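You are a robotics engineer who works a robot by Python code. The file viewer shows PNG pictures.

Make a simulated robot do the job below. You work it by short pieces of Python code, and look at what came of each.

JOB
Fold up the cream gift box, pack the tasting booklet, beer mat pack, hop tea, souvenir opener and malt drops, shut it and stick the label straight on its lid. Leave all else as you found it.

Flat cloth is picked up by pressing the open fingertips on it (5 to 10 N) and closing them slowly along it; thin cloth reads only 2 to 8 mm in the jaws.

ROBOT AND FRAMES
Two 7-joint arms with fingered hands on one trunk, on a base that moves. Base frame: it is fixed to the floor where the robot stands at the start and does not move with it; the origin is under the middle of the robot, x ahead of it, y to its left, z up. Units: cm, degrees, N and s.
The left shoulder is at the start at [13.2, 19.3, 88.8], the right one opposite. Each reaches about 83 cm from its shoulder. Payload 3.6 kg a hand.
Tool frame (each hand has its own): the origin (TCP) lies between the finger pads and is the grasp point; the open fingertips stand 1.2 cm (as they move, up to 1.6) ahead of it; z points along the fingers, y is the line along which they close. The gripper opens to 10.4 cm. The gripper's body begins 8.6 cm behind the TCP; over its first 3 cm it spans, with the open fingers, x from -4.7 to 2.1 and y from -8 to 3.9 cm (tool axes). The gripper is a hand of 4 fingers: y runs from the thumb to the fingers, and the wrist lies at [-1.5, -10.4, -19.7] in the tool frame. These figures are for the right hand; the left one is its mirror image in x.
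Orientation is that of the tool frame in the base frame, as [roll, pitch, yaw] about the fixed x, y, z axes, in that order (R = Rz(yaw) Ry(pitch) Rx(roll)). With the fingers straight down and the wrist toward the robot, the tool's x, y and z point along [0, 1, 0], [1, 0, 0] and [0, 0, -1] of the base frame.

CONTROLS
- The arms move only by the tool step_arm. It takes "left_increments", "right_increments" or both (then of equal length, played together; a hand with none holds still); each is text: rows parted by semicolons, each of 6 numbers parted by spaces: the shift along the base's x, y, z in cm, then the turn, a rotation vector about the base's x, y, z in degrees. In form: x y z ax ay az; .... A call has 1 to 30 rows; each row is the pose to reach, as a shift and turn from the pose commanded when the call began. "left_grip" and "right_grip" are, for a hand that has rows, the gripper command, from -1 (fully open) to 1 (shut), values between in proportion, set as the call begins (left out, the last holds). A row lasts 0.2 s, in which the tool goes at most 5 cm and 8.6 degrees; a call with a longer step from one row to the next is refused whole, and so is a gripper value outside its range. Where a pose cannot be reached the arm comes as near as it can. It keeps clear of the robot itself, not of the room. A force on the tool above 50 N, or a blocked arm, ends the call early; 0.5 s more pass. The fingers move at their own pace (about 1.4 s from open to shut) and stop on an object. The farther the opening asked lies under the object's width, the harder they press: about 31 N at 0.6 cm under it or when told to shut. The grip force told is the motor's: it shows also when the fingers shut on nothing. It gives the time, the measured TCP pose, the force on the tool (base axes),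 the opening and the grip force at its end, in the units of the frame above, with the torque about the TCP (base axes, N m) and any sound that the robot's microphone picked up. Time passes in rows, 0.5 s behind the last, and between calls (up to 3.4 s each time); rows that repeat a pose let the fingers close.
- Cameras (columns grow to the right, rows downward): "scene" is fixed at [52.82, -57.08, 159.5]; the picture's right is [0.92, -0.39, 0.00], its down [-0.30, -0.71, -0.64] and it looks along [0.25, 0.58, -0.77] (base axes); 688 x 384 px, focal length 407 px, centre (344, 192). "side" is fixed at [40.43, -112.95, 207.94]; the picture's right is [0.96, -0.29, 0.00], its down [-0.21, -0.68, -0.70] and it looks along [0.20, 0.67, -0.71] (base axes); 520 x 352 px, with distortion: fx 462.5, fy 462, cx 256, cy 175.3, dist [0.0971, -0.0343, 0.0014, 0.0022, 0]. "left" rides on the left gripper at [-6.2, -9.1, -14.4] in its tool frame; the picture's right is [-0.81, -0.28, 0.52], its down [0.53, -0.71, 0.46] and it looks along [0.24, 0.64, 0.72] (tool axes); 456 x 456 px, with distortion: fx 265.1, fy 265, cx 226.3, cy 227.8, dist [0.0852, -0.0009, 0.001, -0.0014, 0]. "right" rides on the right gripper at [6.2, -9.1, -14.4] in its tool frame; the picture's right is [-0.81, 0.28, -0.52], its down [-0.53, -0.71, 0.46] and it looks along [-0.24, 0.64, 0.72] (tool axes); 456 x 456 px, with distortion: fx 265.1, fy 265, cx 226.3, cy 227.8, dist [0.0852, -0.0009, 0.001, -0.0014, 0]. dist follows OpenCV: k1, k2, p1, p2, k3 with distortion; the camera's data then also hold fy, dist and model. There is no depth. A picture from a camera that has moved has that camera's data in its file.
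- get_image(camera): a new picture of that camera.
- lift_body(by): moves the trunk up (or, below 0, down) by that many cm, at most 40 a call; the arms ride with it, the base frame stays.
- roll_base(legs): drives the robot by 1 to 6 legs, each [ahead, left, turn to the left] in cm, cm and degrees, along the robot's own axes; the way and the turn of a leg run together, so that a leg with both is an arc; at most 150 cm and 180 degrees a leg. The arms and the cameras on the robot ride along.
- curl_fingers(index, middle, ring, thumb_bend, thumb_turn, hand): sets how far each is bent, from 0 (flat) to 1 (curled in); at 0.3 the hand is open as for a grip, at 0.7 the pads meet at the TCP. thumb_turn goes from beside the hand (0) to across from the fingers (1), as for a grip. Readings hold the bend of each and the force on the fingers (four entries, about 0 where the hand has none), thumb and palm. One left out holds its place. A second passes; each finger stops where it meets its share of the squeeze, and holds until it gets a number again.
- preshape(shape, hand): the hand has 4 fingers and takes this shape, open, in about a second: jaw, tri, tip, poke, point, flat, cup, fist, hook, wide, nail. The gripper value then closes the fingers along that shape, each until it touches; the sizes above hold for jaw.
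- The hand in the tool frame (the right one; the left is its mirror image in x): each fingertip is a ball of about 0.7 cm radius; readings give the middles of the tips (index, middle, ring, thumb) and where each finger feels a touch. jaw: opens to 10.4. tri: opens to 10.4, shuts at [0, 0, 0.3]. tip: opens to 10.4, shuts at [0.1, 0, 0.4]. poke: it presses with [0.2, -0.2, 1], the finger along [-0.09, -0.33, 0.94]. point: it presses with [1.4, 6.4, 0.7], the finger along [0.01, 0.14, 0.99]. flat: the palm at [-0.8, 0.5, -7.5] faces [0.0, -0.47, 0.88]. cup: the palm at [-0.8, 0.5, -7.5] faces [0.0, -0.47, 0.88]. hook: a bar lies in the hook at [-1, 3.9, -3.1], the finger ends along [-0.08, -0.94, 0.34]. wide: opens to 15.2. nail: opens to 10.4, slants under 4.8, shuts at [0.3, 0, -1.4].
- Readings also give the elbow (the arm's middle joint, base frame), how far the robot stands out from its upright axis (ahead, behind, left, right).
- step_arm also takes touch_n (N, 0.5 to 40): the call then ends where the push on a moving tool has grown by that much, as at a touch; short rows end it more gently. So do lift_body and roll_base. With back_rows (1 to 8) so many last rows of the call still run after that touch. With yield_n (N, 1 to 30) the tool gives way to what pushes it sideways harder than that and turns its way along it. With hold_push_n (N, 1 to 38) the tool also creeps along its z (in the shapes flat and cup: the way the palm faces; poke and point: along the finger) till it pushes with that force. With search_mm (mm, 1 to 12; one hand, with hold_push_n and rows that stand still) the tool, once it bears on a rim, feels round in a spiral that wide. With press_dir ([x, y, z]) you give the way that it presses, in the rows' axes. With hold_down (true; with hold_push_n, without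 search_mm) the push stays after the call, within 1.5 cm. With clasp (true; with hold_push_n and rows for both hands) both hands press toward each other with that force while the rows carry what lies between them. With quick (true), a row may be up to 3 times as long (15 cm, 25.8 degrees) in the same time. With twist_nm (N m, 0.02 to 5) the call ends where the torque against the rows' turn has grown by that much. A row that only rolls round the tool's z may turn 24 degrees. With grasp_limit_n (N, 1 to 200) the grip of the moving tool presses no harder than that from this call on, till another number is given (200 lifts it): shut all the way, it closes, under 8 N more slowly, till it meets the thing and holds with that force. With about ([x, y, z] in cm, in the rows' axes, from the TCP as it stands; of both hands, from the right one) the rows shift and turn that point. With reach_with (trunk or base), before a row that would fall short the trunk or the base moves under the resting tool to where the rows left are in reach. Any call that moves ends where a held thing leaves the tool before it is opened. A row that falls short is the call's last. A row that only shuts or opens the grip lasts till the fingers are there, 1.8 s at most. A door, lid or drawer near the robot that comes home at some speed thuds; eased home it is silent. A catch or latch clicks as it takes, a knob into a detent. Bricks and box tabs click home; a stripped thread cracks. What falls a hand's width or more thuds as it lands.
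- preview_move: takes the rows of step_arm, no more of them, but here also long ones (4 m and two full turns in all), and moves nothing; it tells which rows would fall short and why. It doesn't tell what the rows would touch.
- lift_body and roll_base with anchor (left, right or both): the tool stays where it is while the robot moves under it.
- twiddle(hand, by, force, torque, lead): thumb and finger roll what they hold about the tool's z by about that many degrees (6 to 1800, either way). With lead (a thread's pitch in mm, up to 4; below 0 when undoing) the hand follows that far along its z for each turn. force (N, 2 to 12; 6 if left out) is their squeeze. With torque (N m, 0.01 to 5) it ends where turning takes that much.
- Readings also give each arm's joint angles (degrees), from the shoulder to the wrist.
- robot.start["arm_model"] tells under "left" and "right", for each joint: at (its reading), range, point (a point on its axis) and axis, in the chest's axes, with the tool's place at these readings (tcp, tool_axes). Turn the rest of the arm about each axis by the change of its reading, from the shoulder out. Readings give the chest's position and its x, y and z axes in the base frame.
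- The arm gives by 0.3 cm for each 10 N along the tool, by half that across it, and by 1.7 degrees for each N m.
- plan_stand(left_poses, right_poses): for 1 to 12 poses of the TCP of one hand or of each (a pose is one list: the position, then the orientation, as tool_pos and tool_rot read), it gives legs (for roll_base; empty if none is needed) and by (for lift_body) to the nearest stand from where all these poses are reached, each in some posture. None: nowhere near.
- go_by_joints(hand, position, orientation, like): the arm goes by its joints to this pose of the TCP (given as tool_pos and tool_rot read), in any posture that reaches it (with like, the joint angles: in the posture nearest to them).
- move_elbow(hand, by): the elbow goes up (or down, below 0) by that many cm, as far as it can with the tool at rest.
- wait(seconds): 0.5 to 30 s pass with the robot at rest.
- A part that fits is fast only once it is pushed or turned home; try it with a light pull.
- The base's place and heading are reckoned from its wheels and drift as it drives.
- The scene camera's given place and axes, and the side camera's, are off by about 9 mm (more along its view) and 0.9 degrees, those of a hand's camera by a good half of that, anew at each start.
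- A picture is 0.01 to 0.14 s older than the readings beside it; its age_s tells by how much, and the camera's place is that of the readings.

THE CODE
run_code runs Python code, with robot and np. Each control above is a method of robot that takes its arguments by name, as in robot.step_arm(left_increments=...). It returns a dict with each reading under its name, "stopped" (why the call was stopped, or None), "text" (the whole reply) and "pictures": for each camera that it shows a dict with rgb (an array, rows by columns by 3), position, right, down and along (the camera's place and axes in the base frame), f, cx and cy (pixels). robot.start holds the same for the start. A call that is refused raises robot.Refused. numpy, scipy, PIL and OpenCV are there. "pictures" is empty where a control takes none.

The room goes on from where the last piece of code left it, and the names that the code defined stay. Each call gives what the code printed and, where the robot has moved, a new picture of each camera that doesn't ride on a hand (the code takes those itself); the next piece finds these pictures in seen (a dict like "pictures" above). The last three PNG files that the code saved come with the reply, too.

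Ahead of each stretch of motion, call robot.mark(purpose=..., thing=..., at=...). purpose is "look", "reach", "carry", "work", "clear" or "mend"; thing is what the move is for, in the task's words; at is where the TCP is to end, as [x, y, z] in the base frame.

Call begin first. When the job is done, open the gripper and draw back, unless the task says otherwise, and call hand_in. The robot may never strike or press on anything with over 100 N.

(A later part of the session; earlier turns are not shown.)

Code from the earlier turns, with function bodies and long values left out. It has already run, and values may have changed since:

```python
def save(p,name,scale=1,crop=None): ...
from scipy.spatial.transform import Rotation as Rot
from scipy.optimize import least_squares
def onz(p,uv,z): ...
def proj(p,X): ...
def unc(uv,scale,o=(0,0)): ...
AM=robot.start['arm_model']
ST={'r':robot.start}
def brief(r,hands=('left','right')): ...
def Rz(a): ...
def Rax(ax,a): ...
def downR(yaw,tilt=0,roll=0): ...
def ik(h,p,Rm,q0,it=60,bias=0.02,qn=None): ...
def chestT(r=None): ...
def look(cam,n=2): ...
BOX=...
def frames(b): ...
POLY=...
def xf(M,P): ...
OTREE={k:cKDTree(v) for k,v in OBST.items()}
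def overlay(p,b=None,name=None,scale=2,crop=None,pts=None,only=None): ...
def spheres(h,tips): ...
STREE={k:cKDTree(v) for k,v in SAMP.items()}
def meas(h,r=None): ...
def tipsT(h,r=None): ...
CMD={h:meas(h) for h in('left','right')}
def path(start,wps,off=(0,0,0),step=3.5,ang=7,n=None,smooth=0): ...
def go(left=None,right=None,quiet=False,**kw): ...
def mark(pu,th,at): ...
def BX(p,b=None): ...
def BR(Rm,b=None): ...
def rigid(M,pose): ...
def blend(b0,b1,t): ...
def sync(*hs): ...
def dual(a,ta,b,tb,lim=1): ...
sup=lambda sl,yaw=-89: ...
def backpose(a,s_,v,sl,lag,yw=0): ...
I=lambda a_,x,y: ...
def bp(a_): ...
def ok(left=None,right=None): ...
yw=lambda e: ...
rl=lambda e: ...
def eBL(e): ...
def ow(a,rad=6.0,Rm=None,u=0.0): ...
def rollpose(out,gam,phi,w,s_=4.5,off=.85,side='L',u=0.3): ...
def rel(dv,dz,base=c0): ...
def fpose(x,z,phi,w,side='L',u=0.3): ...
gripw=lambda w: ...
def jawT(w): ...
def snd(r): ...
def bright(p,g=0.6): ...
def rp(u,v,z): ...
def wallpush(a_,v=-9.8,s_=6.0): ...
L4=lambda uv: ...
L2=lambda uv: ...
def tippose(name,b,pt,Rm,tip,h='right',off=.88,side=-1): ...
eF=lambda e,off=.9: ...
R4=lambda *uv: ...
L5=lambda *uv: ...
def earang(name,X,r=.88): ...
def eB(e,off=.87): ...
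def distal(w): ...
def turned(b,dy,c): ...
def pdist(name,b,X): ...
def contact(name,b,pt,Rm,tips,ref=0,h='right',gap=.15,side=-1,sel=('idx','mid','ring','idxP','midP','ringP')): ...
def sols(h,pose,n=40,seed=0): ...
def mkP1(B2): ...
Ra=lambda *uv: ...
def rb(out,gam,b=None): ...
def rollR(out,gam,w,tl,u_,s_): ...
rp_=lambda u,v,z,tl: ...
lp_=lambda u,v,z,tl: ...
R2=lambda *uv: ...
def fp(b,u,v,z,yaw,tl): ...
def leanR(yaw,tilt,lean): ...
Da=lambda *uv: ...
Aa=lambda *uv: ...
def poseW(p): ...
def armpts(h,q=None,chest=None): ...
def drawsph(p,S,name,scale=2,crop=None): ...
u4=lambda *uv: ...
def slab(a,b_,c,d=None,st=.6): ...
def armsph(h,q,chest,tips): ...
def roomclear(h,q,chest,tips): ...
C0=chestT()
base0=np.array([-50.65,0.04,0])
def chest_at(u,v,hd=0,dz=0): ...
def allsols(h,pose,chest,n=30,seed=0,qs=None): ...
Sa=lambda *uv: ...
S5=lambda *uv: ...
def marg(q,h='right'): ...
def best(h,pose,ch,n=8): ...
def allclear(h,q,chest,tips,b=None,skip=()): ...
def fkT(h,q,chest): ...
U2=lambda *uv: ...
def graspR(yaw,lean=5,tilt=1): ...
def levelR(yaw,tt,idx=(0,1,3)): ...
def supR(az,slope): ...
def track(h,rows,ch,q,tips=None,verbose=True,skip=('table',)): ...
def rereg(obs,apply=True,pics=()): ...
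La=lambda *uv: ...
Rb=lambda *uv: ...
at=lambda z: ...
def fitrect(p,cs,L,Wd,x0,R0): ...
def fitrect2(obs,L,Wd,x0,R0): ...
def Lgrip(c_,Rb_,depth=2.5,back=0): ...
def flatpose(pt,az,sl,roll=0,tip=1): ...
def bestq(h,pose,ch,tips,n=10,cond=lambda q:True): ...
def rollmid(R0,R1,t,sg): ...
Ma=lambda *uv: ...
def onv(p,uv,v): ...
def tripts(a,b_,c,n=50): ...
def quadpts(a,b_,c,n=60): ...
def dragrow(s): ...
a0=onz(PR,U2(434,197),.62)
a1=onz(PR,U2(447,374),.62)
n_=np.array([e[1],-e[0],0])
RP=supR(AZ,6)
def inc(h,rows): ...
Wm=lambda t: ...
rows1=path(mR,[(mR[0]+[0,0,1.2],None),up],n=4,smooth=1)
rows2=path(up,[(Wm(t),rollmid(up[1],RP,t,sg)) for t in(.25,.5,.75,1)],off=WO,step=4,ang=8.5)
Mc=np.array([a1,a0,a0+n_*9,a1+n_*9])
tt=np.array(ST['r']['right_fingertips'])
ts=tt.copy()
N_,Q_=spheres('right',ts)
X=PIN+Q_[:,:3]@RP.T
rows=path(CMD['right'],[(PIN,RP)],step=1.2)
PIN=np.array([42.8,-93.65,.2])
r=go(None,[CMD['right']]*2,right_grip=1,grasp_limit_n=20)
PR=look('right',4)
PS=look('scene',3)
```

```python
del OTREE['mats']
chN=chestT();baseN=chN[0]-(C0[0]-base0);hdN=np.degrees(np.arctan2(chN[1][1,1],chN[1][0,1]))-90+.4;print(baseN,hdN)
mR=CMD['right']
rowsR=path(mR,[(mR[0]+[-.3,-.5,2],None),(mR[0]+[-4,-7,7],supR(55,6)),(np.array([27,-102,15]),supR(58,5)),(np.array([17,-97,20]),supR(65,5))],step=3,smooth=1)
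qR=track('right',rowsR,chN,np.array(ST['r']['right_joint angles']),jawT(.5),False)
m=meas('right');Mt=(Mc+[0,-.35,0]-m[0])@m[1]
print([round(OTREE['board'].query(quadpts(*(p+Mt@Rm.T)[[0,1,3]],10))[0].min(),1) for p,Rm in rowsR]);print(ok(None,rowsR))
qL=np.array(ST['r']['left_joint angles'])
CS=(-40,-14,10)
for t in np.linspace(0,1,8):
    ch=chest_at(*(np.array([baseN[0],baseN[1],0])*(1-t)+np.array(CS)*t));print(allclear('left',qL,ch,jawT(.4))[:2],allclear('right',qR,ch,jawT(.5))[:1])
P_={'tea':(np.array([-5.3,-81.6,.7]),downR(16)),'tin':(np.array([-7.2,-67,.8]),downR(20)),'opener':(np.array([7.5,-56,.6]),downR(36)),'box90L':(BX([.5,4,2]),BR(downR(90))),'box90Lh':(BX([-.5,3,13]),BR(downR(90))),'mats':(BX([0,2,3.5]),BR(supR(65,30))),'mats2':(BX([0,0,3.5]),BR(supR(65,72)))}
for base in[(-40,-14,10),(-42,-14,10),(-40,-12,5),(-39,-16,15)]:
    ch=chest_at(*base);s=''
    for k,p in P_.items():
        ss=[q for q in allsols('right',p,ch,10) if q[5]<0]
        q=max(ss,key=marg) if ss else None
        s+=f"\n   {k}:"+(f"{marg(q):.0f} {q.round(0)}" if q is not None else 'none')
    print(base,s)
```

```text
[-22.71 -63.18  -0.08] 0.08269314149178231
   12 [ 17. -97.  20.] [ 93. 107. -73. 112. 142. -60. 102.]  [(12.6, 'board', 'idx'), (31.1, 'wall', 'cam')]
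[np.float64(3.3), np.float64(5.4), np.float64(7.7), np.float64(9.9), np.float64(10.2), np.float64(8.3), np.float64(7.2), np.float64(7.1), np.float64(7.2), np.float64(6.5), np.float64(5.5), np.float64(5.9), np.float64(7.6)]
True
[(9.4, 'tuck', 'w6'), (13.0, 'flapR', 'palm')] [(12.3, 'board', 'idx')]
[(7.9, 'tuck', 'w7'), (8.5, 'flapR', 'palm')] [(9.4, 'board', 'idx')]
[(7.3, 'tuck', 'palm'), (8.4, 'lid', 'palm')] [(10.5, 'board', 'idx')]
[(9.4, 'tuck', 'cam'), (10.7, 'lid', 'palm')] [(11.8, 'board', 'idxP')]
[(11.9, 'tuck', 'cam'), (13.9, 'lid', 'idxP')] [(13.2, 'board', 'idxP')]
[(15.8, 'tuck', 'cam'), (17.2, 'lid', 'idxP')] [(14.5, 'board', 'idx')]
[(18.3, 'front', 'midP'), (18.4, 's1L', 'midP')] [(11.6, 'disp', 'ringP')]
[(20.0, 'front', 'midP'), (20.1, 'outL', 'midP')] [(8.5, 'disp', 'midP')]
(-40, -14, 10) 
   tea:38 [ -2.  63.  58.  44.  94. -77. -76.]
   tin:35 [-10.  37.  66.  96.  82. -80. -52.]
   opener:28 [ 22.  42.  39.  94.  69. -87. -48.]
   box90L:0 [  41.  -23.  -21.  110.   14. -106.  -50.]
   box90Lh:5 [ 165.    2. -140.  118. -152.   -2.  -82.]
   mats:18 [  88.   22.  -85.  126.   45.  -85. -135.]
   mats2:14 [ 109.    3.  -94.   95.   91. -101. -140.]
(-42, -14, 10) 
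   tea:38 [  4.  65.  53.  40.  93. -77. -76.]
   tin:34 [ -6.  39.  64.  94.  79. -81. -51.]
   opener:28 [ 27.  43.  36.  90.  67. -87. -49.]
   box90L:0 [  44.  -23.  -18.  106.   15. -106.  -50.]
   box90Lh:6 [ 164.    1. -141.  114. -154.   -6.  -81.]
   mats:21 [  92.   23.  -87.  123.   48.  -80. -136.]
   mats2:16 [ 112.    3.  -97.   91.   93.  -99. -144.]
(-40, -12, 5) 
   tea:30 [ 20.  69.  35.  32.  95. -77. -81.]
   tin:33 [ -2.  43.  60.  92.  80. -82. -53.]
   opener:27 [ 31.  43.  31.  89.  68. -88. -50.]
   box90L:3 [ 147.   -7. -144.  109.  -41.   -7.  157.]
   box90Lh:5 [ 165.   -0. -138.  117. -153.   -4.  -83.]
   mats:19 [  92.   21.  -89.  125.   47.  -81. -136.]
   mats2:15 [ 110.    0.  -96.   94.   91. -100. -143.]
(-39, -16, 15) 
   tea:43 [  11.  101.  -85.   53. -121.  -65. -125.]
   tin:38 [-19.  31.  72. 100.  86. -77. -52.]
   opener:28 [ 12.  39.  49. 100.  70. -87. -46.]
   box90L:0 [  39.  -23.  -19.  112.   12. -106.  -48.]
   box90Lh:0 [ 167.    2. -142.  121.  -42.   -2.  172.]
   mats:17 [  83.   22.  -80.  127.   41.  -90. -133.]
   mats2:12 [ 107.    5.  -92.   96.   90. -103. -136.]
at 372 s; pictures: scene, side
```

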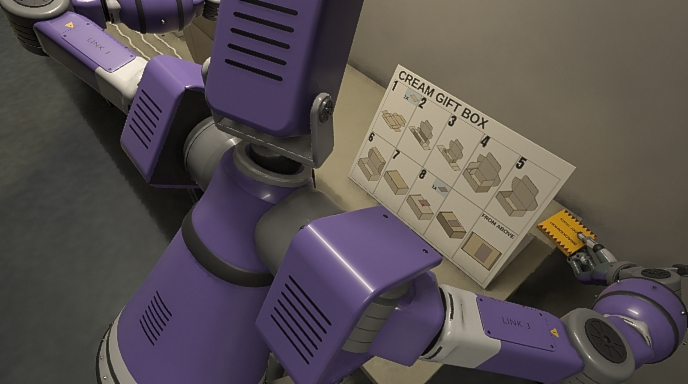

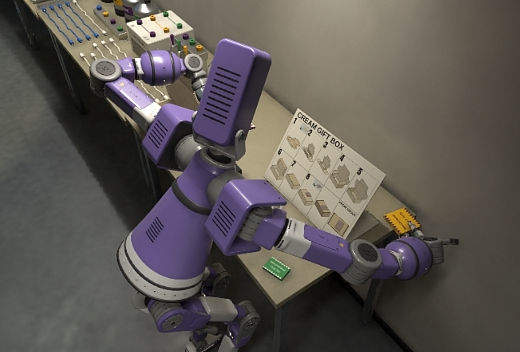

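```python
mark('carry','beer mat pack',BX([1,0,3]))
r=go(None,rowsR)
PR=look('right',4);m=meas('right');overlay(PR,BOX,'r.png',2,pts=m[0]+Mt@m[1].T,only=[])
for base in[(-40,-14,10),(-45,-8,5),(-48,0,0),(-44,0,5),(-44,6,0)]:
    ch=chest_at(*base);print(base)
    for az,sl,v in((65,25,0),(80,25,0),(95,25,0),(80,70,-3),(95,70,-3)):
        ss=[q for q in allsols('right',(BX([.5,v,3.5]),BR(supR(az,sl))),ch,16) if q[5]<0 and q[6]>40]
        q=max(ss,key=marg) if ss else None
        print('   ',az,sl,(f"{marg(q):.0f} {q.round(0)}" if q is not None else 'none'))
```

```text
right err [-0.07 -0.03 -0.21] 0.4
t=374.9 stopped=None
 L T=[  4.4  -39.46  30.03] F=[ 0.13  0.07 -0.9 ] w=0.1 g=20.5 q=[ 82. 123. -51. 129. -18.  75. -90.] ff=[12.4, 5.0, 2.8, 0.0, 19.6, 0.0]
 R T=[ 16.93 -97.03  19.79] F=[-0.21 -0.35 -1.2 ] w=0.32 g=20.0 q=[ 92. 107. -72. 112. 142. -60. 101.] ff=[9.7, 9.9, 0.0, 0.1, 19.0, 0.0]
 left_touch: [[-0.77, 0.22, 0.4], [1.13, 0.05, 0.26], [2.69, -0.26, 0.02], [0.01, -0.59, 0.18]]
 right_touch: [[0.93, 0.4, 0.42], [-1.0, 0.28, 0.33], None, [0.13, -0.71, 0.32]]
 right joints allow a turn about the tool's z of: [80.0, -120.0]
 stops so far: 1
(-40, -14, 10)
    65 25 6 [  27.  -13.  -30.  130.   -1. -109.  153.]
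    80 25 3 [  33.   -8.  -26.  128.   14. -112.  145.]
    95 25 10 [ 56.  20. -46. 123.  49. -95. 162.]
    80 70 none
    95 70 none
(-45, -8, 5)
    65 25 4 [  35.   -8.  -21.  126.   12. -111.  149.]
    80 25 4 [  42.    1.  -22.  122.   29. -111.  144.]
    95 25 20 [ 63.  26. -45. 115.  60. -90. 152.]
    80 70 none
    95 70 none
(-48, 0, 0)
    65 25 5 [  41.    2.  -17.  123.   27. -110.  148.]
    80 25 13 [ 63.  34. -45. 117.  61. -85. 159.]
    95 25 26 [ 66.  32. -43. 109.  68. -89. 140.]
    80 70 none
    95 70 none
(-44, 0, 5)
    65 25 3 [  32.    5.  -13.  134.   27. -112.  150.]
    80 25 7 [ 54.  41. -40. 129.  58. -85. 165.]
    95 25 22 [ 57.  40. -38. 122.  67. -88. 147.]
    80 70 none
    95 70 none
(-44, 6, 0)
    65 25 3 [  33.    9.   -8.  133.   35. -112.  146.]
    80 25 16 [ 53.  45. -37. 126.  65. -83. 156.]
    95 25 25 [ 57.  42. -36. 119.  72. -89. 138.]
    80 70 none
    95 70 0 [-66. 146.  80. 119.  77. -98. 172.]
at 375 s; pictures: scene, side, r.png
```

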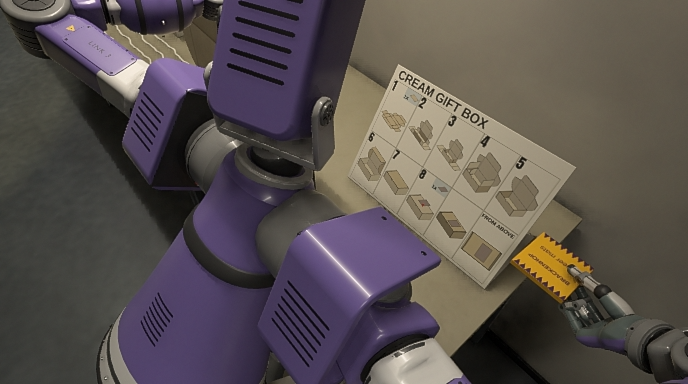

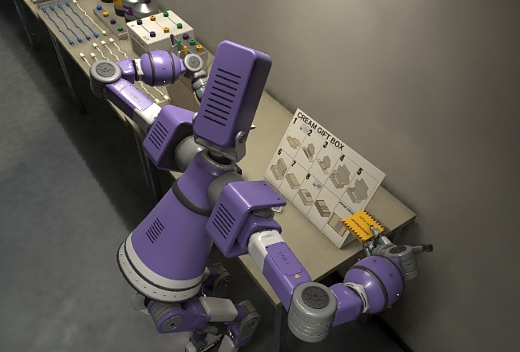

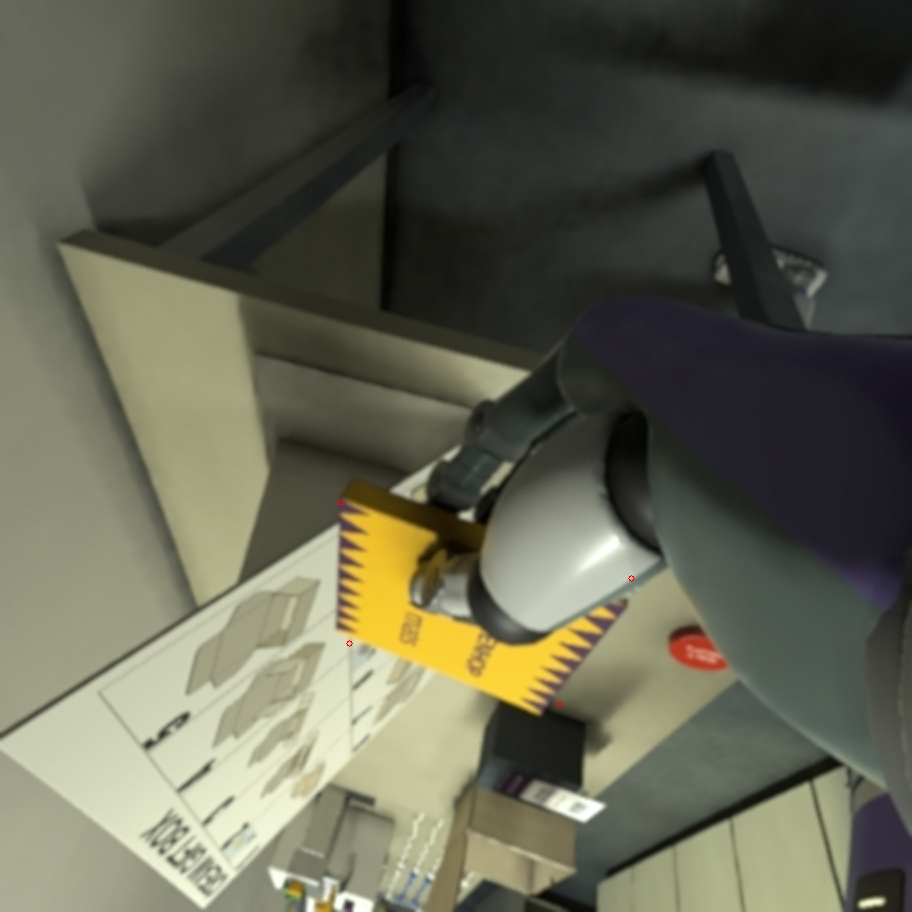

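```python
obs=[(PR,0,U2(340,499)),(PR,1,U2(336,629)),(PR,2,U2(542,716))]
def fit3(obs,L,Wd,x0,R0,anchor):
    P4=np.array([[L/2,-Wd/2,0],[L/2,Wd/2,0],[-L/2,Wd/2,0],[-L/2,-Wd/2,0]])
    def f(x):
        Rm=Rot.from_rotvec(x[3:]).as_matrix()@R0
        return np.r_[np.concatenate([(proj(p,x[:3]+P4[i]@Rm.T)[0]-uv) for p,i,uv in obs]),10*(anchor-x[:3])@Rm[:,2]]
    s=least_squares(f,np.r_[x0,0,0,0]);Rm=Rot.from_rotvec(s.x[3:]).as_matrix()@R0;print('res',s.fun.round(1));return s.x[:3],Rm,s.x[:3]+P4@Rm.T
cm,Rmm,M4=fit3(obs,9.05,9.05,m[0]+[0,3,.5],Rz(2),m[0]+m[1]@[.1,-.68,.3]);MTt=(M4-m[0])@m[1];Rmt=m[1].T@Rmm;cmt=(cm-m[0])@m[1];print(MTt.round(2),cmt)
PL=look('left',4);mL=meas('left');save(PL,'l.png',2)
obs=[(PL,1,U2(580,424)),(PL,0,U2(662,541)),(PL,3,U2(441,697)),(PL,2,U2(260,673))]
cb,Rbb,B4=fitrect2(obs,12.3,10.35,mL[0]+[0,-3,0],Rz(0));BTt=(B4-mL[0])@mL[1];Rbt=mL[1].T@Rbb;cbt=(cb-mL[0])@mL[1];print(BTt.round(2),cbt)
for base in[(-45,-8,5),(-48,-4,0),(-48,0,0),(-50,2,-3),(-46,4,-5)]:
    ch=chest_at(*base);print(base)
    for az,sl,v in((88,25,-1),(88,48,-3),(100,48,-3)):
        ss=[q for q in allsols('right',(BX([1.5,v,3.5]),BR(supR(az,sl))),ch,20) if q[5]<0 and q[6]>40 and q[0]>0]
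        q=max(ss,key=marg) if ss else None
        print('   ',az,sl,(f"{marg(q):.0f} {q.round(0)}" if q is not None else 'none'))
```

```text
res [ 0.1 -0.4  0.9  0.6 -0.8 -0.4 -0.7]
[[ 4.17 -0.46 -0.09]
 [ 0.57 -1.02  8.19]
 [-7.71 -1.44  4.56]
 [-4.11 -0.87 -3.72]] [-1.77 -0.95  2.23]
res [-0.3  0.4  0.8 -0.8 -1.2  0.6  0.5 -0.2]
[[-6.23  0.17  7.87]
 [-6.04 -0.19 -2.47]
 [ 6.18 -1.57 -2.21]
 [ 5.99 -1.21  8.14]] [-0.03 -0.7   2.83]
(-45, -8, 5)
    88 25 13 [ 63.  29. -46. 117.  58. -88. 159.]
    88 48 0 [  71.   19.  -50.  113.   51. -115.  165.]
    100 48 0 [  72.   19.  -49.  111.   52. -115.  152.]
(-48, -4, 0)
    88 25 21 [ 67.  28. -47. 109.  63. -87. 151.]
    88 48 0 [  72.   17.  -47.  106.   50. -115.  154.]
    100 48 0 [  73.   16.  -46.  104.   50. -115.  141.]
(-48, 0, 0)
    88 25 25 [ 66.  34. -44. 111.  67. -87. 147.]
    88 48 0 [  70.   22.  -44.  109.   52. -115.  151.]
    100 48 0 [  71.   22.  -43.  107.   52. -115.  138.]
(-50, 2, -3)
    88 25 28 [ 69.  31. -45. 104.  69. -87. 141.]
    88 48 0 [  72.   19.  -42.  103.   49. -115.  144.]
    100 48 0 [  73.   19.  -42.  100.   50. -115.  130.]
(-46, 4, -5)
    88 25 26 [ 64.  34. -42. 112.  68. -89. 142.]
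    88 48 0 [  70.   24.  -45.  112.   53. -115.  148.]
    100 48 0 [  71.   24.  -44.  109.   54. -115.  135.]
at 375 s; pictures: l.png
```

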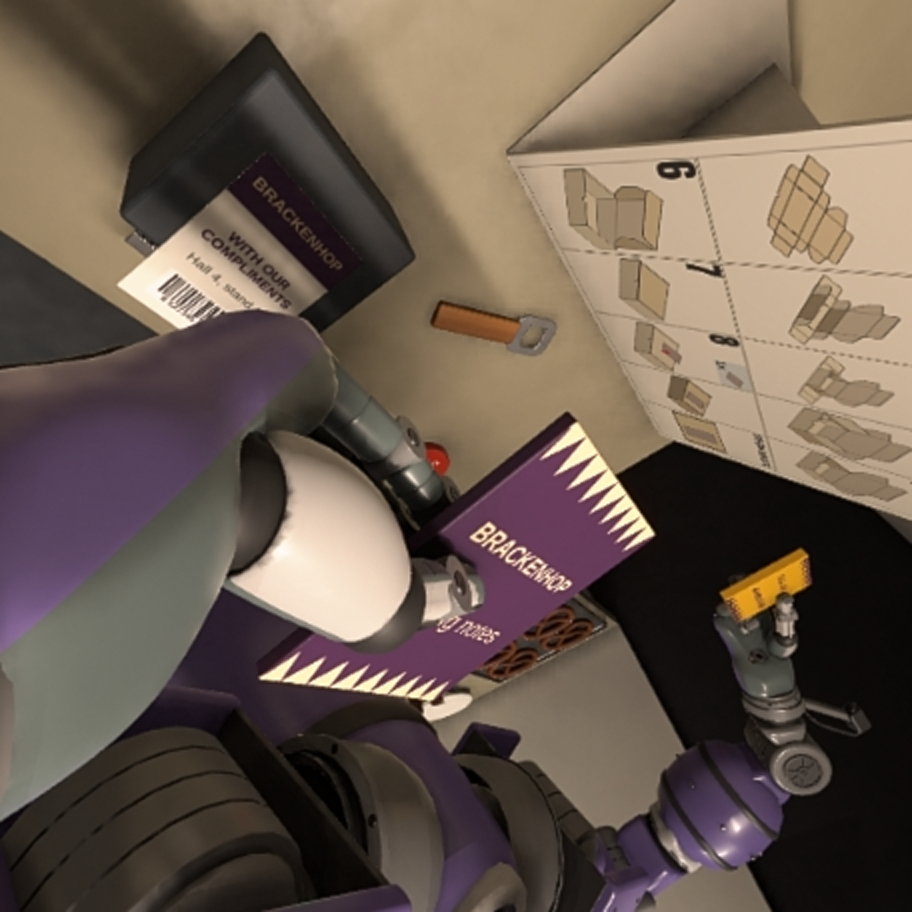

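```python
def ikfix(h,pose,ch,q0,j=2):
    rg0=AM[h]['range'];rg=[list(x) for x in rg0];rg[j]=[q0[j]-1e-4,q0[j]+1e-4];AM[h]['range']=rg
    try:return ik(h,ch[1].T@(pose[0]-ch[0]),ch[1].T@pose[1],q0,it=40)
    finally:AM[h]['range']=rg0
def swivel(h,pose,ch,q0,rng=range(-110,-19,10)):
    out=[]
    for a in rng:
        q=np.array(q0,float);q[2]=a;q[0]=q0[0]-(a-q0[2])*.7;q,e=ikfix(h,pose,ch,q)
        if e<.1:out.append((round(marg(q,h)),q.round(0)))
    return max(out,key=lambda o:o[0]) if out else None
for base in[(-45,-8,5),(-48,-4,0),(-48,0,0),(-50,2,-3),(-50,8,-8)]:
    ch=chest_at(*base);print(base)
    for az,sl,v in((88,25,-1),(88,42,-3),(88,50,-3),(75,42,-3)):
        print('   ',az,sl,swivel('right',(BX([1.5,v,3.5]),BR(supR(az,sl))),ch,[69,31,-45,104,69,-87,141]))
```

```text
(-45, -8, 5)
    88 25 (16, array([ 58.,  25., -40., 117.,  54., -93., 156.]))
    88 42 (7, array([  70.,   23.,  -50.,  115.,   54., -107.,  165.]))
    88 50 (0, array([  80.,   23.,  -60.,  112.,   59., -109.,  172.]))
    75 42 None
(-48, -4, 0)
    88 25 (22, array([ 63.,  24., -40., 109.,  59., -93., 148.]))
    88 42 (11, array([ 81.,  28., -60., 108.,  63., -97., 161.]))
    88 50 (8, array([  82.,   22.,  -60.,  106.,   59., -107.,  162.]))
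    75 42 (2, array([  72.,   22.,  -50.,  111.,   53., -106.,  170.]))
(-48, 0, 0)
    88 25 (25, array([ 63.,  32., -40., 111.,  65., -90., 146.]))
    88 42 (14, array([ 82.,  35., -60., 111.,  67., -95., 158.]))
    88 50 (10, array([  83.,   30.,  -60.,  109.,   63., -105.,  160.]))
    75 42 (5, array([  65.,   24.,  -40.,  114.,   50., -110.,  163.]))
(-50, 2, -3)
    88 25 (29, array([ 73.,  34., -50., 104.,  71., -83., 143.]))
    88 42 (20, array([ 84.,  32., -60., 104.,  67., -95., 151.]))
    88 50 (15, array([ 92.,  30., -70., 103.,  69., -97., 157.]))
    75 42 (9, array([  75.,   28.,  -50.,  108.,   58., -102.,  163.]))
(-50, 8, -8)
    88 25 (37, array([ 117.,   41., -110.,   99.,  106.,  -48.,  133.]))
    88 42 (27, array([ 92.,  37., -70., 101.,  75., -87., 145.]))
    88 50 (22, array([100.,  34., -80., 101.,  75., -89., 150.]))
    75 42 (15, array([  76.,   31.,  -50.,  105.,   61., -100.,  155.]))
at 375 s; pictures: none, as the robot has not moved
```

```python
def leg(to):
    ch=chestT();b_=ch[0]-Rz(0)@(C0[0]-base0);hd=np.degrees(np.arctan2(ch[1][1,1],ch[1][0,1]))-90+.4
    b_=ch[0]-Rz(hd)@(C0[0]-base0);th=np.radians(to[2]-hd);d=(Rz(hd-.4).T@np.array([to[0]-b_[0],to[1]-b_[1],0]))[:2]
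    V=np.eye(2) if abs(th)<1e-4 else np.array([[np.sin(th),np.cos(th)-1],[1-np.cos(th),np.sin(th)]])/th
    a=np.linalg.solve(V,d);return [round(float(a[0]),1),round(float(a[1]),1),round(float(np.degrees(th)),1)],np.array([b_[0],b_[1],hd])
S1=(-50,4,-4);lg,bn=leg(S1);print(lg,bn)
qL=np.array(ST['r']['left_joint angles']);qR=np.array(ST['r']['right_joint angles'])
cl=[]
for t in np.linspace(0,1,12):
    ch=chest_at(*(bn*(1-t)+np.array(S1)*t));cl+=[allclear('left',qL,ch,jawT(.4))[0],allclear('right',qR,ch,jawT(.5))[0]]
print(sorted(cl)[:3])
mark('carry','tasting booklet',BX([1,-2,3]))
r=robot.roll_base(legs=[lg]);brief(r)
PL=look('left',4);PR=look('right',4);overlay(PL,BOX,'l.png',2);overlay(PR,BOX,'r.png',2)
```

```text
[-30.0, 66.1, -4.1] [-22.74 -63.25   0.09]
[(7.1, 'tuck', 'palm'), (7.6, 'tuck', 'palm'), (8.3, 'tuck', 'w6')]
t=381.2 stopped=None
 L T=[-21.81  26.04  29.9 ] F=[-0.14  0.57 -0.8 ] w=0.0 g=20.3 q=[ 82. 123. -51. 129. -18.  75. -90.] ff=[11.7, 5.0, 2.7, 0.0, 18.8, 0.1]
 R T=[-13.61 -32.53  19.81] F=[-0.21 -0.67  0.  ] w=0.14 g=20.2 q=[ 92. 107. -72. 111. 142. -60. 101.] ff=[7.9, 12.0, 0.0, 0.1, 19.7, 0.0]
 left_touch: [[-0.69, 0.23, 0.39], [1.16, 0.0, 0.29], [2.66, -0.28, -0.03], [0.09, -0.52, 0.26]]
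 right_touch: [[1.06, 0.42, 0.37], [-0.59, 0.35, 0.39], None, [0.35, -0.77, 0.33]]
 stops so far: 1
at 381 s; pictures: scene, side, l.png, r.png
```

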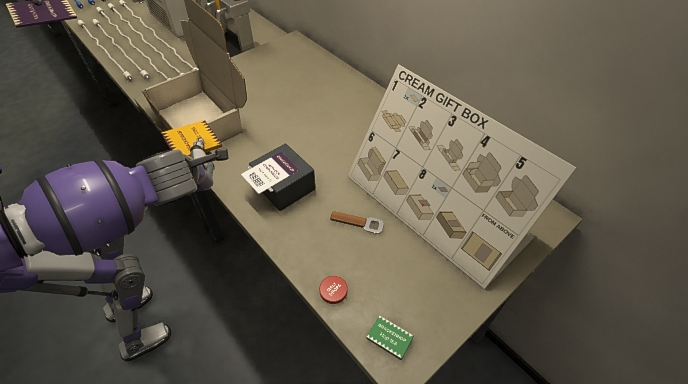

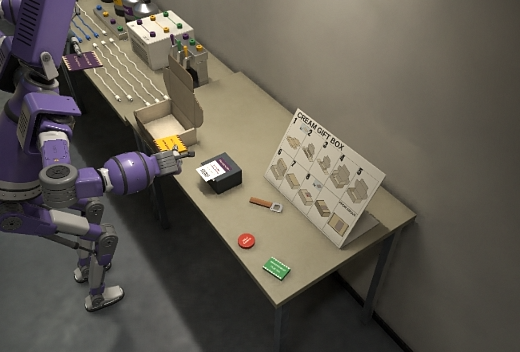

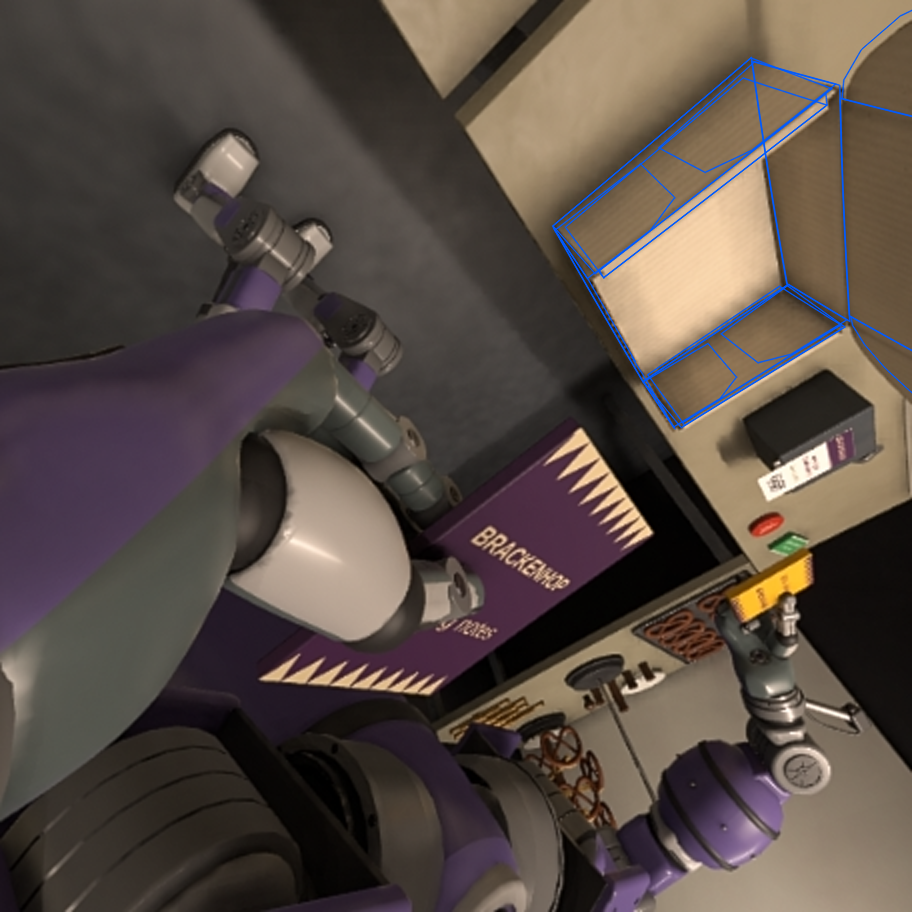

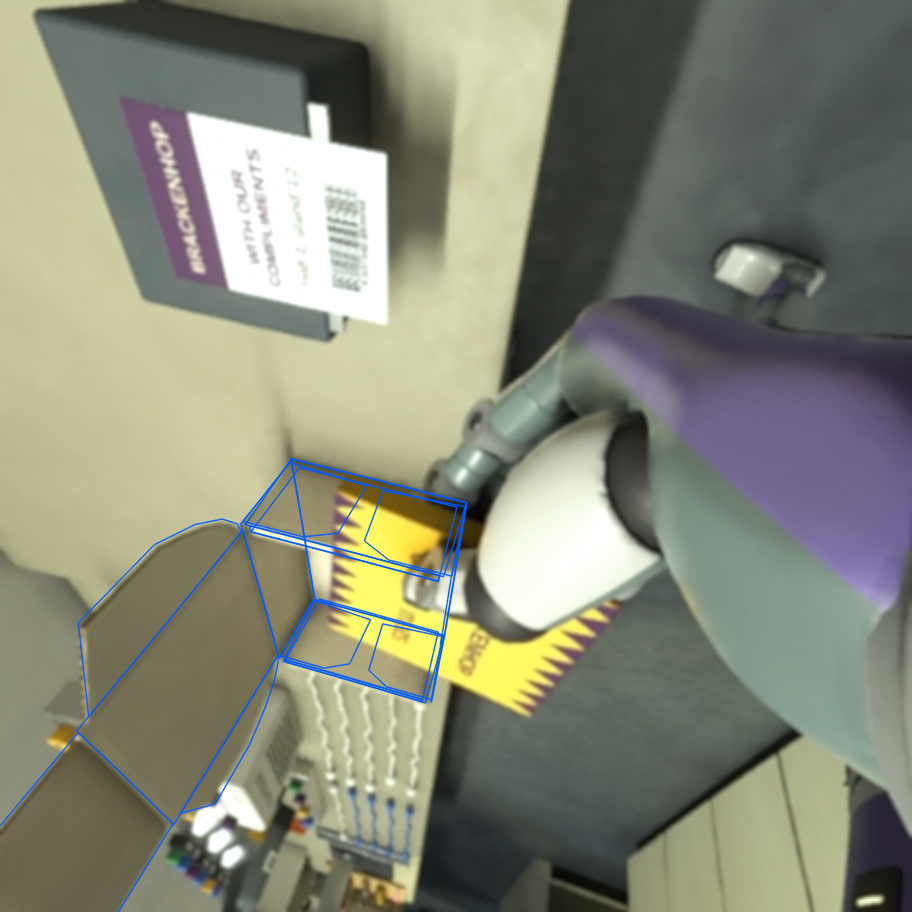

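```python
PRlab=PR
save(PL,'a.png',5,(265,20,456,225));save(PR,'b.png',5,(20,220,240,380))
```

```text
at 381 s; pictures: a.png, b.png
```

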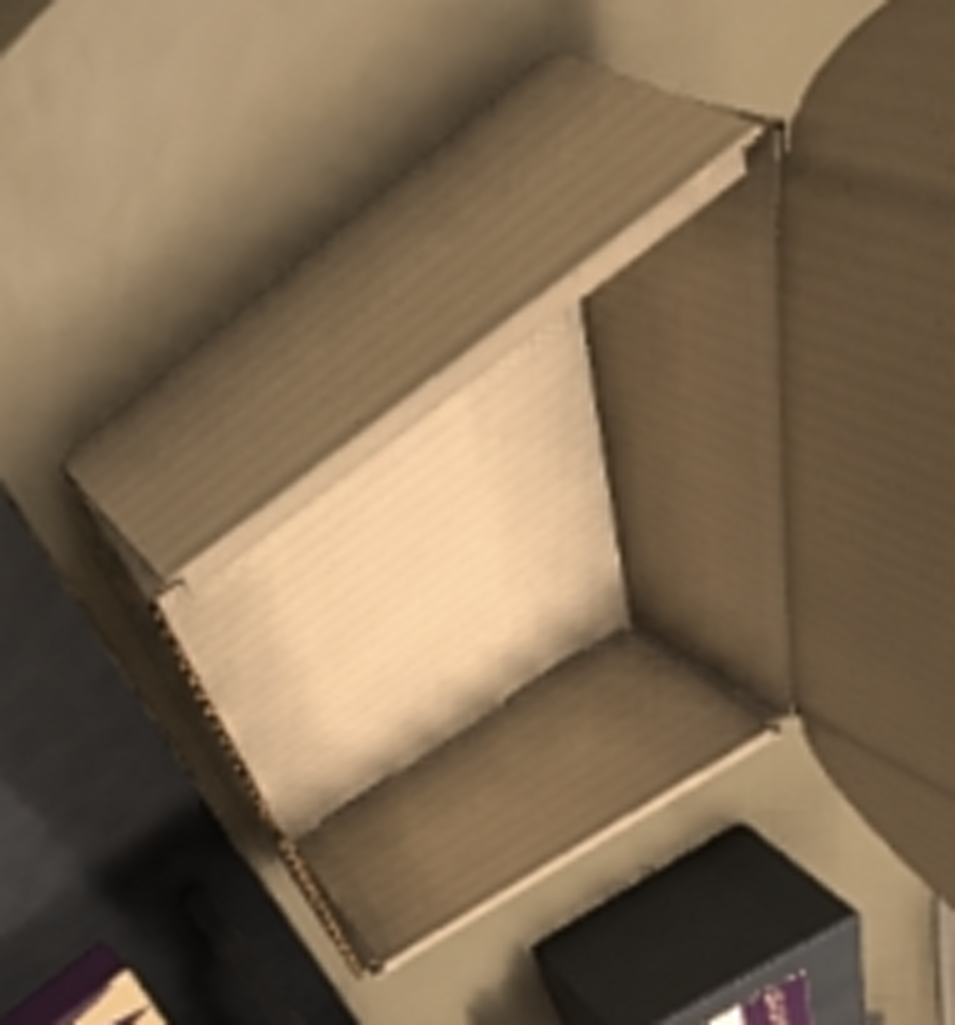

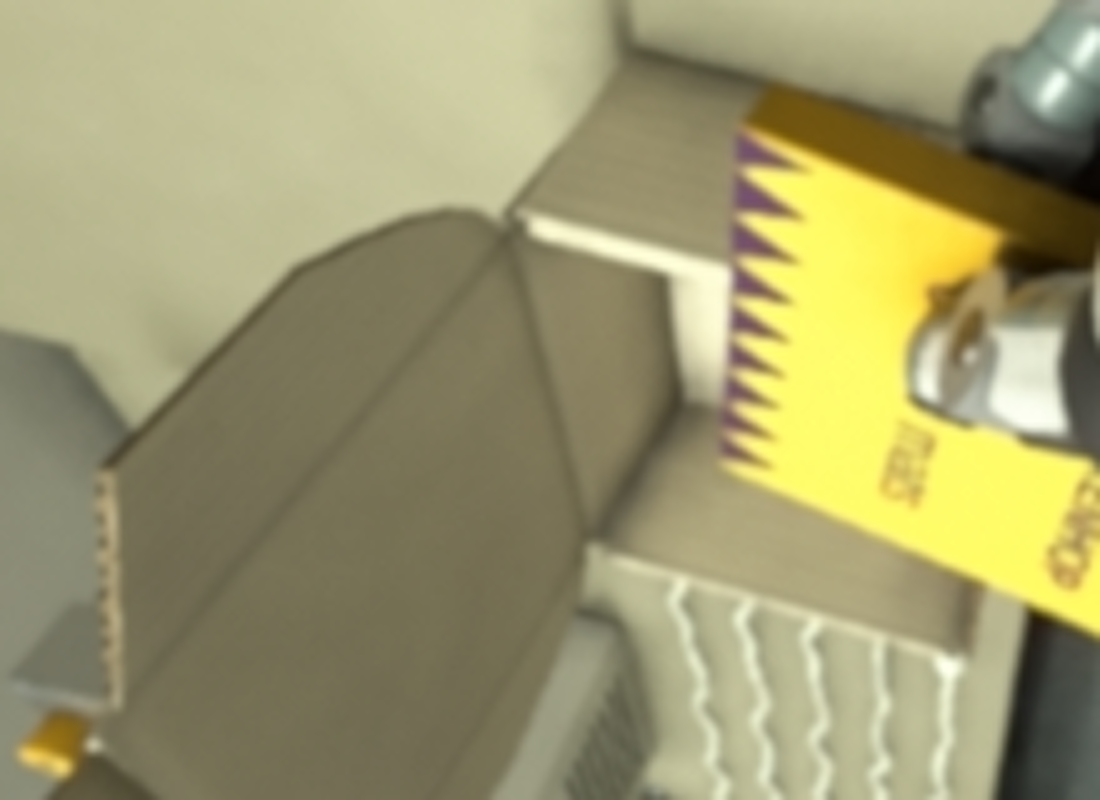

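```python
Fb=frames(BOX);La=lambda *uv:np.array(unc(uv,5,(265,20)));Rb=lambda *uv:np.array(unc(uv,5,(20,220)))
obs=[(PL,La(65,468),BX([-8.1,12.2,-.25])),(PL,La(630,632),BX([7.98,-11.2,0])),(PL,La(378,972),xf(Fb['outR'],[-8.1,-19.8,0])[0]),(PR,Rb(633,55),BX([8.1,-12.2,-.25])),(PR,Rb(108,468),xf(Fb['flapR'],[28.05,-17.9,0])[0]),(PR,Rb(682,402),BX([7.98,11.2,0]))]
rereg(obs,True,(PL,PR));sync();chN=chestT()
mL=meas('left')
obs=[(PL,1,U2(582,428)),(PL,0,U2(654,534)),(PL,3,U2(438,694)),(PL,2,U2(262,678))]
cb,Rbb,B4=fitrect2(obs,12.3,10.35,mL[0]+[0,-3,0],Rz(0));BTt=(B4-mL[0])@mL[1];Rbt=mL[1].T@Rbb;cbt=(cb-mL[0])@mL[1];print(BTt.round(2),cbt)
feL=cbt+Rbt@[0,-5.175,-.58]   # far bottom edge's middle, in the tool
def bookpose(u,v,z,beta,yaw=0):
    Rm=BR(Rz(yaw)@Rax([1,0,0],beta))@Rbt.T;return BX([u,v,z])-Rm@feL,Rm
def loadclear(pose,corners,th):
    X=pose[0]+np.vstack([quadpts(corners[0],corners[1],corners[3],12)+[0,dy,0] for dy in(0,th)])@pose[1].T;F=frames(BOX)
    return sorted([(round(float(STREE[k].query(xf(np.linalg.inv(F[k]),X))[0].min()),1),k) for k in POLY])[:2]
tL=np.array(ST['r']['left_fingertips'])
rowsA=path(CMD['left'],[bookpose(-5,-2,16,18),bookpose(0,-8.6,10,30),bookpose(.2,-9.3,4,29),bookpose(.2,-9.5,1.2,27)],step=3,smooth=1)
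q=np.array(ST['r']['left_joint angles'])
for p in rowsA:
    q,e=ik('left',chN[1].T@(p[0]-chN[0]),chN[1].T@p[1],q);print(p[0].round(1),q.round(0),round(e,1),allclear('left',q,chN,tL)[:2],loadclear(p,BTt,.58))
print(ok(rowsA,None))
```

```text
drift [-0.23  0.02 -0.08] about [-0. -5.  0.] res [-3.7 -1.3  0.1 -5.3 -1.1 -0.1  0.8 -2.9 -0.5 -1.6  1.9 -2.2]
res [-0.4 -0.1  0.8 -0.1 -1.2 -0.   0.7  0.2]
[[-5.99  0.48  8.08]
 [-5.93 -0.31 -2.24]
 [ 6.27 -1.85 -2.05]
 [ 6.21 -1.06  8.27]] [ 0.14 -0.69  3.01]
[-20.1  23.8  28.7] [ 78. 119. -48. 132. -21.  69. -87.] 0.0 [(24.0, 'outL', 'ring'), (24.1, 'front', 'ring')] [(20.4, 'front'), (20.4, 'outL')]
[-18.6  21.7  27.4] [ 75. 114. -43. 133. -26.  64. -81.] 0.0 [(21.6, 'outL', 'ring'), (21.7, 'front', 'mid')] [(18.5, 'outL'), (18.6, 'front')]
[-17.1  19.5  26.2] [ 70. 108. -37. 134. -32.  60. -74.] 0.0 [(19.1, 'outL', 'midP'), (19.2, 'front', 'midP')] [(16.9, 's1L'), (16.9, 's2L')]
[-15.6  17.4  24.9] [ 64. 101. -29. 135. -41.  58. -65.] 0.0 [(16.7, 'outL', 'midP'), (16.8, 'front', 'midP')] [(15.7, 's1L'), (15.7, 's2L')]
[-14.1  15.2  23.7] [ 59.  88. -21. 135. -54.  62. -51.] 0.0 [(14.4, 'outL', 'midP'), (14.5, 'front', 'midP')] [(14.5, 'front'), (14.7, 's1L')]
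[-12.6  13.1  22.5] [ 62.  74. -20. 134. -67.  71. -40.] 0.0 [(12.3, 'outL', 'midP'), (12.3, 's1L', 'midP')] [(13.2, 'front'), (13.8, 'flapL')]
[-11.2  10.9  21.2] [ 67.  66. -26. 133. -75.  75. -35.] 0.0 [(10.5, 'outL', 'midP'), (10.5, 's1L', 'midP')] [(11.9, 'front'), (12.1, 'flapL')]
[-9.7  8.8 20. ] [ 72.  60. -31. 131. -82.  77. -32.] 0.0 [(9.0, 'outL', 'midP'), (9.0, 's1L', 'midP')] [(10.4, 'lid'), (10.5, 'flapL')]
[-8.2  6.6 18.7] [ 75.  54. -36. 129. -88.  79. -30.] 0.0 [(7.8, 's1L', 'midP'), (7.8, 's2L', 'midP')] [(8.7, 'lid'), (9.0, 'front')]
[-6.7  4.4 17.5] [ 78.  48. -40. 126. -93.  81. -28.] 0.0 [(7.1, 's1L', 'midP'), (7.1, 's2L', 'midP')] [(7.1, 'lid'), (7.4, 'front')]
[-5.3  2.3 16.2] [ 82.  42. -45. 122. -98.  84. -26.] 0.0 [(5.7, 'tuck', 'cam'), (6.6, 's1L', 'midP')] [(5.5, 'lid'), (5.6, 'front')]
[-3.9  0.2 14.8] [  85.   37.  -49.  117. -102.   87.  -25.] 0.0 [(3.6, 'tuck', 'cam'), (6.3, 's1L', 'midP')] [(3.9, 'lid'), (4.0, 'front')]
[-3.  -1.3 13. ] [  86.   33.  -53.  114. -105.   88.  -25.] 0.0 [(2.5, 'tuck', 'cam'), (4.9, 'lid', 'cam')] [(2.7, 'lid'), (2.8, 'front')]
[-2.6 -2.  10.4] [  84.   33.  -54.  112. -108.   85.  -27.] 0.0 [(1.9, 'tuck', 'cam'), (2.8, 'lid', 'cam')] [(2.0, 's2R'), (2.1, 's1R')]
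[-2.5 -2.3  7.5] [  80.   33.  -55.  110. -111.   81.  -29.] 0.0 [(1.6, 'lid', 'cam'), (1.6, 'tuck', 'cam')] [(1.8, 's2R'), (2.0, 'back')]
[-2.5 -2.4  4.6] [  77.   33.  -56.  108. -112.   76.  -32.] 0.0 [(1.3, 'lid', 'cam'), (2.2, 'base', 'midP')] [(1.2, 'base'), (1.5, 's2R')]
True
at 381 s; pictures: scene, side
```

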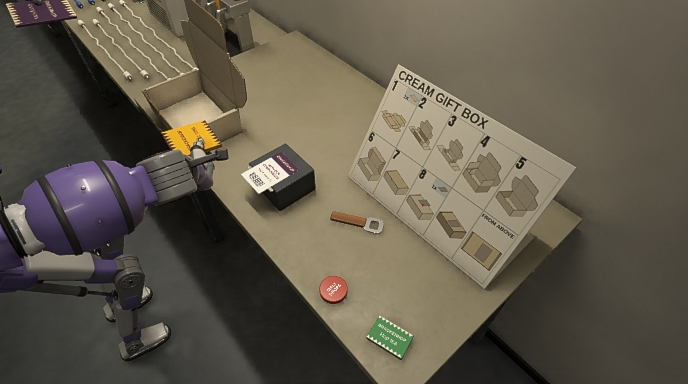

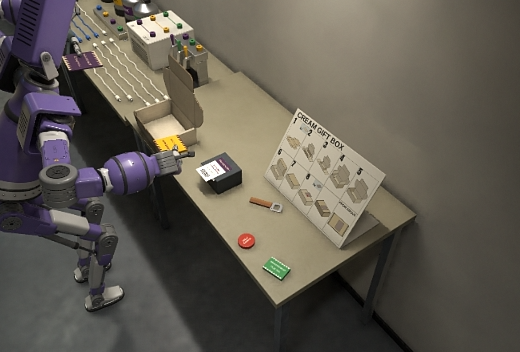

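```python
mark('carry','tasting booklet',rowsA[-1][0])
r=go(rowsA[:13],None)
PL=look('left',4);PR=look('right',4);PS=look('scene',3);m=meas('left');B4=m[0]+BTt@m[1].T
overlay(PL,BOX,'l.png',2,pts=B4,only=['base','back','front','s2R','s2L','outR']);overlay(PS,BOX,'s.png',6,(130,30,270,170),pts=B4,only=['front','outR','lid'])
```

```text
left err [ 0.02 -0.01 -0.02] 0.1
t=384.2 stopped=None
 L T=[-2.93 -1.34 12.94] F=[-1.37  0.31 -1.2 ] w=0.02 g=20.4 q=[  87.   34.  -54.  113. -104.   87.  -25.] ff=[11.2, 5.1, 2.5, 0.0, 18.2, 0.0]
 R T=[-13.37 -32.38  19.84] F=[-0.21 -0.35 -0.3 ] w=0.19 g=19.7 q=[ 92. 107. -72. 111. 142. -60. 101.] ff=[7.9, 13.3, 0.1, 0.1, 20.8, 0.0]
 left_touch: [[-0.69, 0.16, 0.43], [1.1, 0.13, 0.37], [2.76, -0.28, 0.01], [0.05, -0.5, 0.27]]
 right_touch: [[1.13, 0.37, 0.37], [-0.59, 0.29, 0.35], None, [0.22, -0.7, 0.29]]
 left joints allow a turn about the tool's z of: [230.0, -360.0]
 stops so far: 1
at 384 s; pictures: scene, side, l.png, s.png
```

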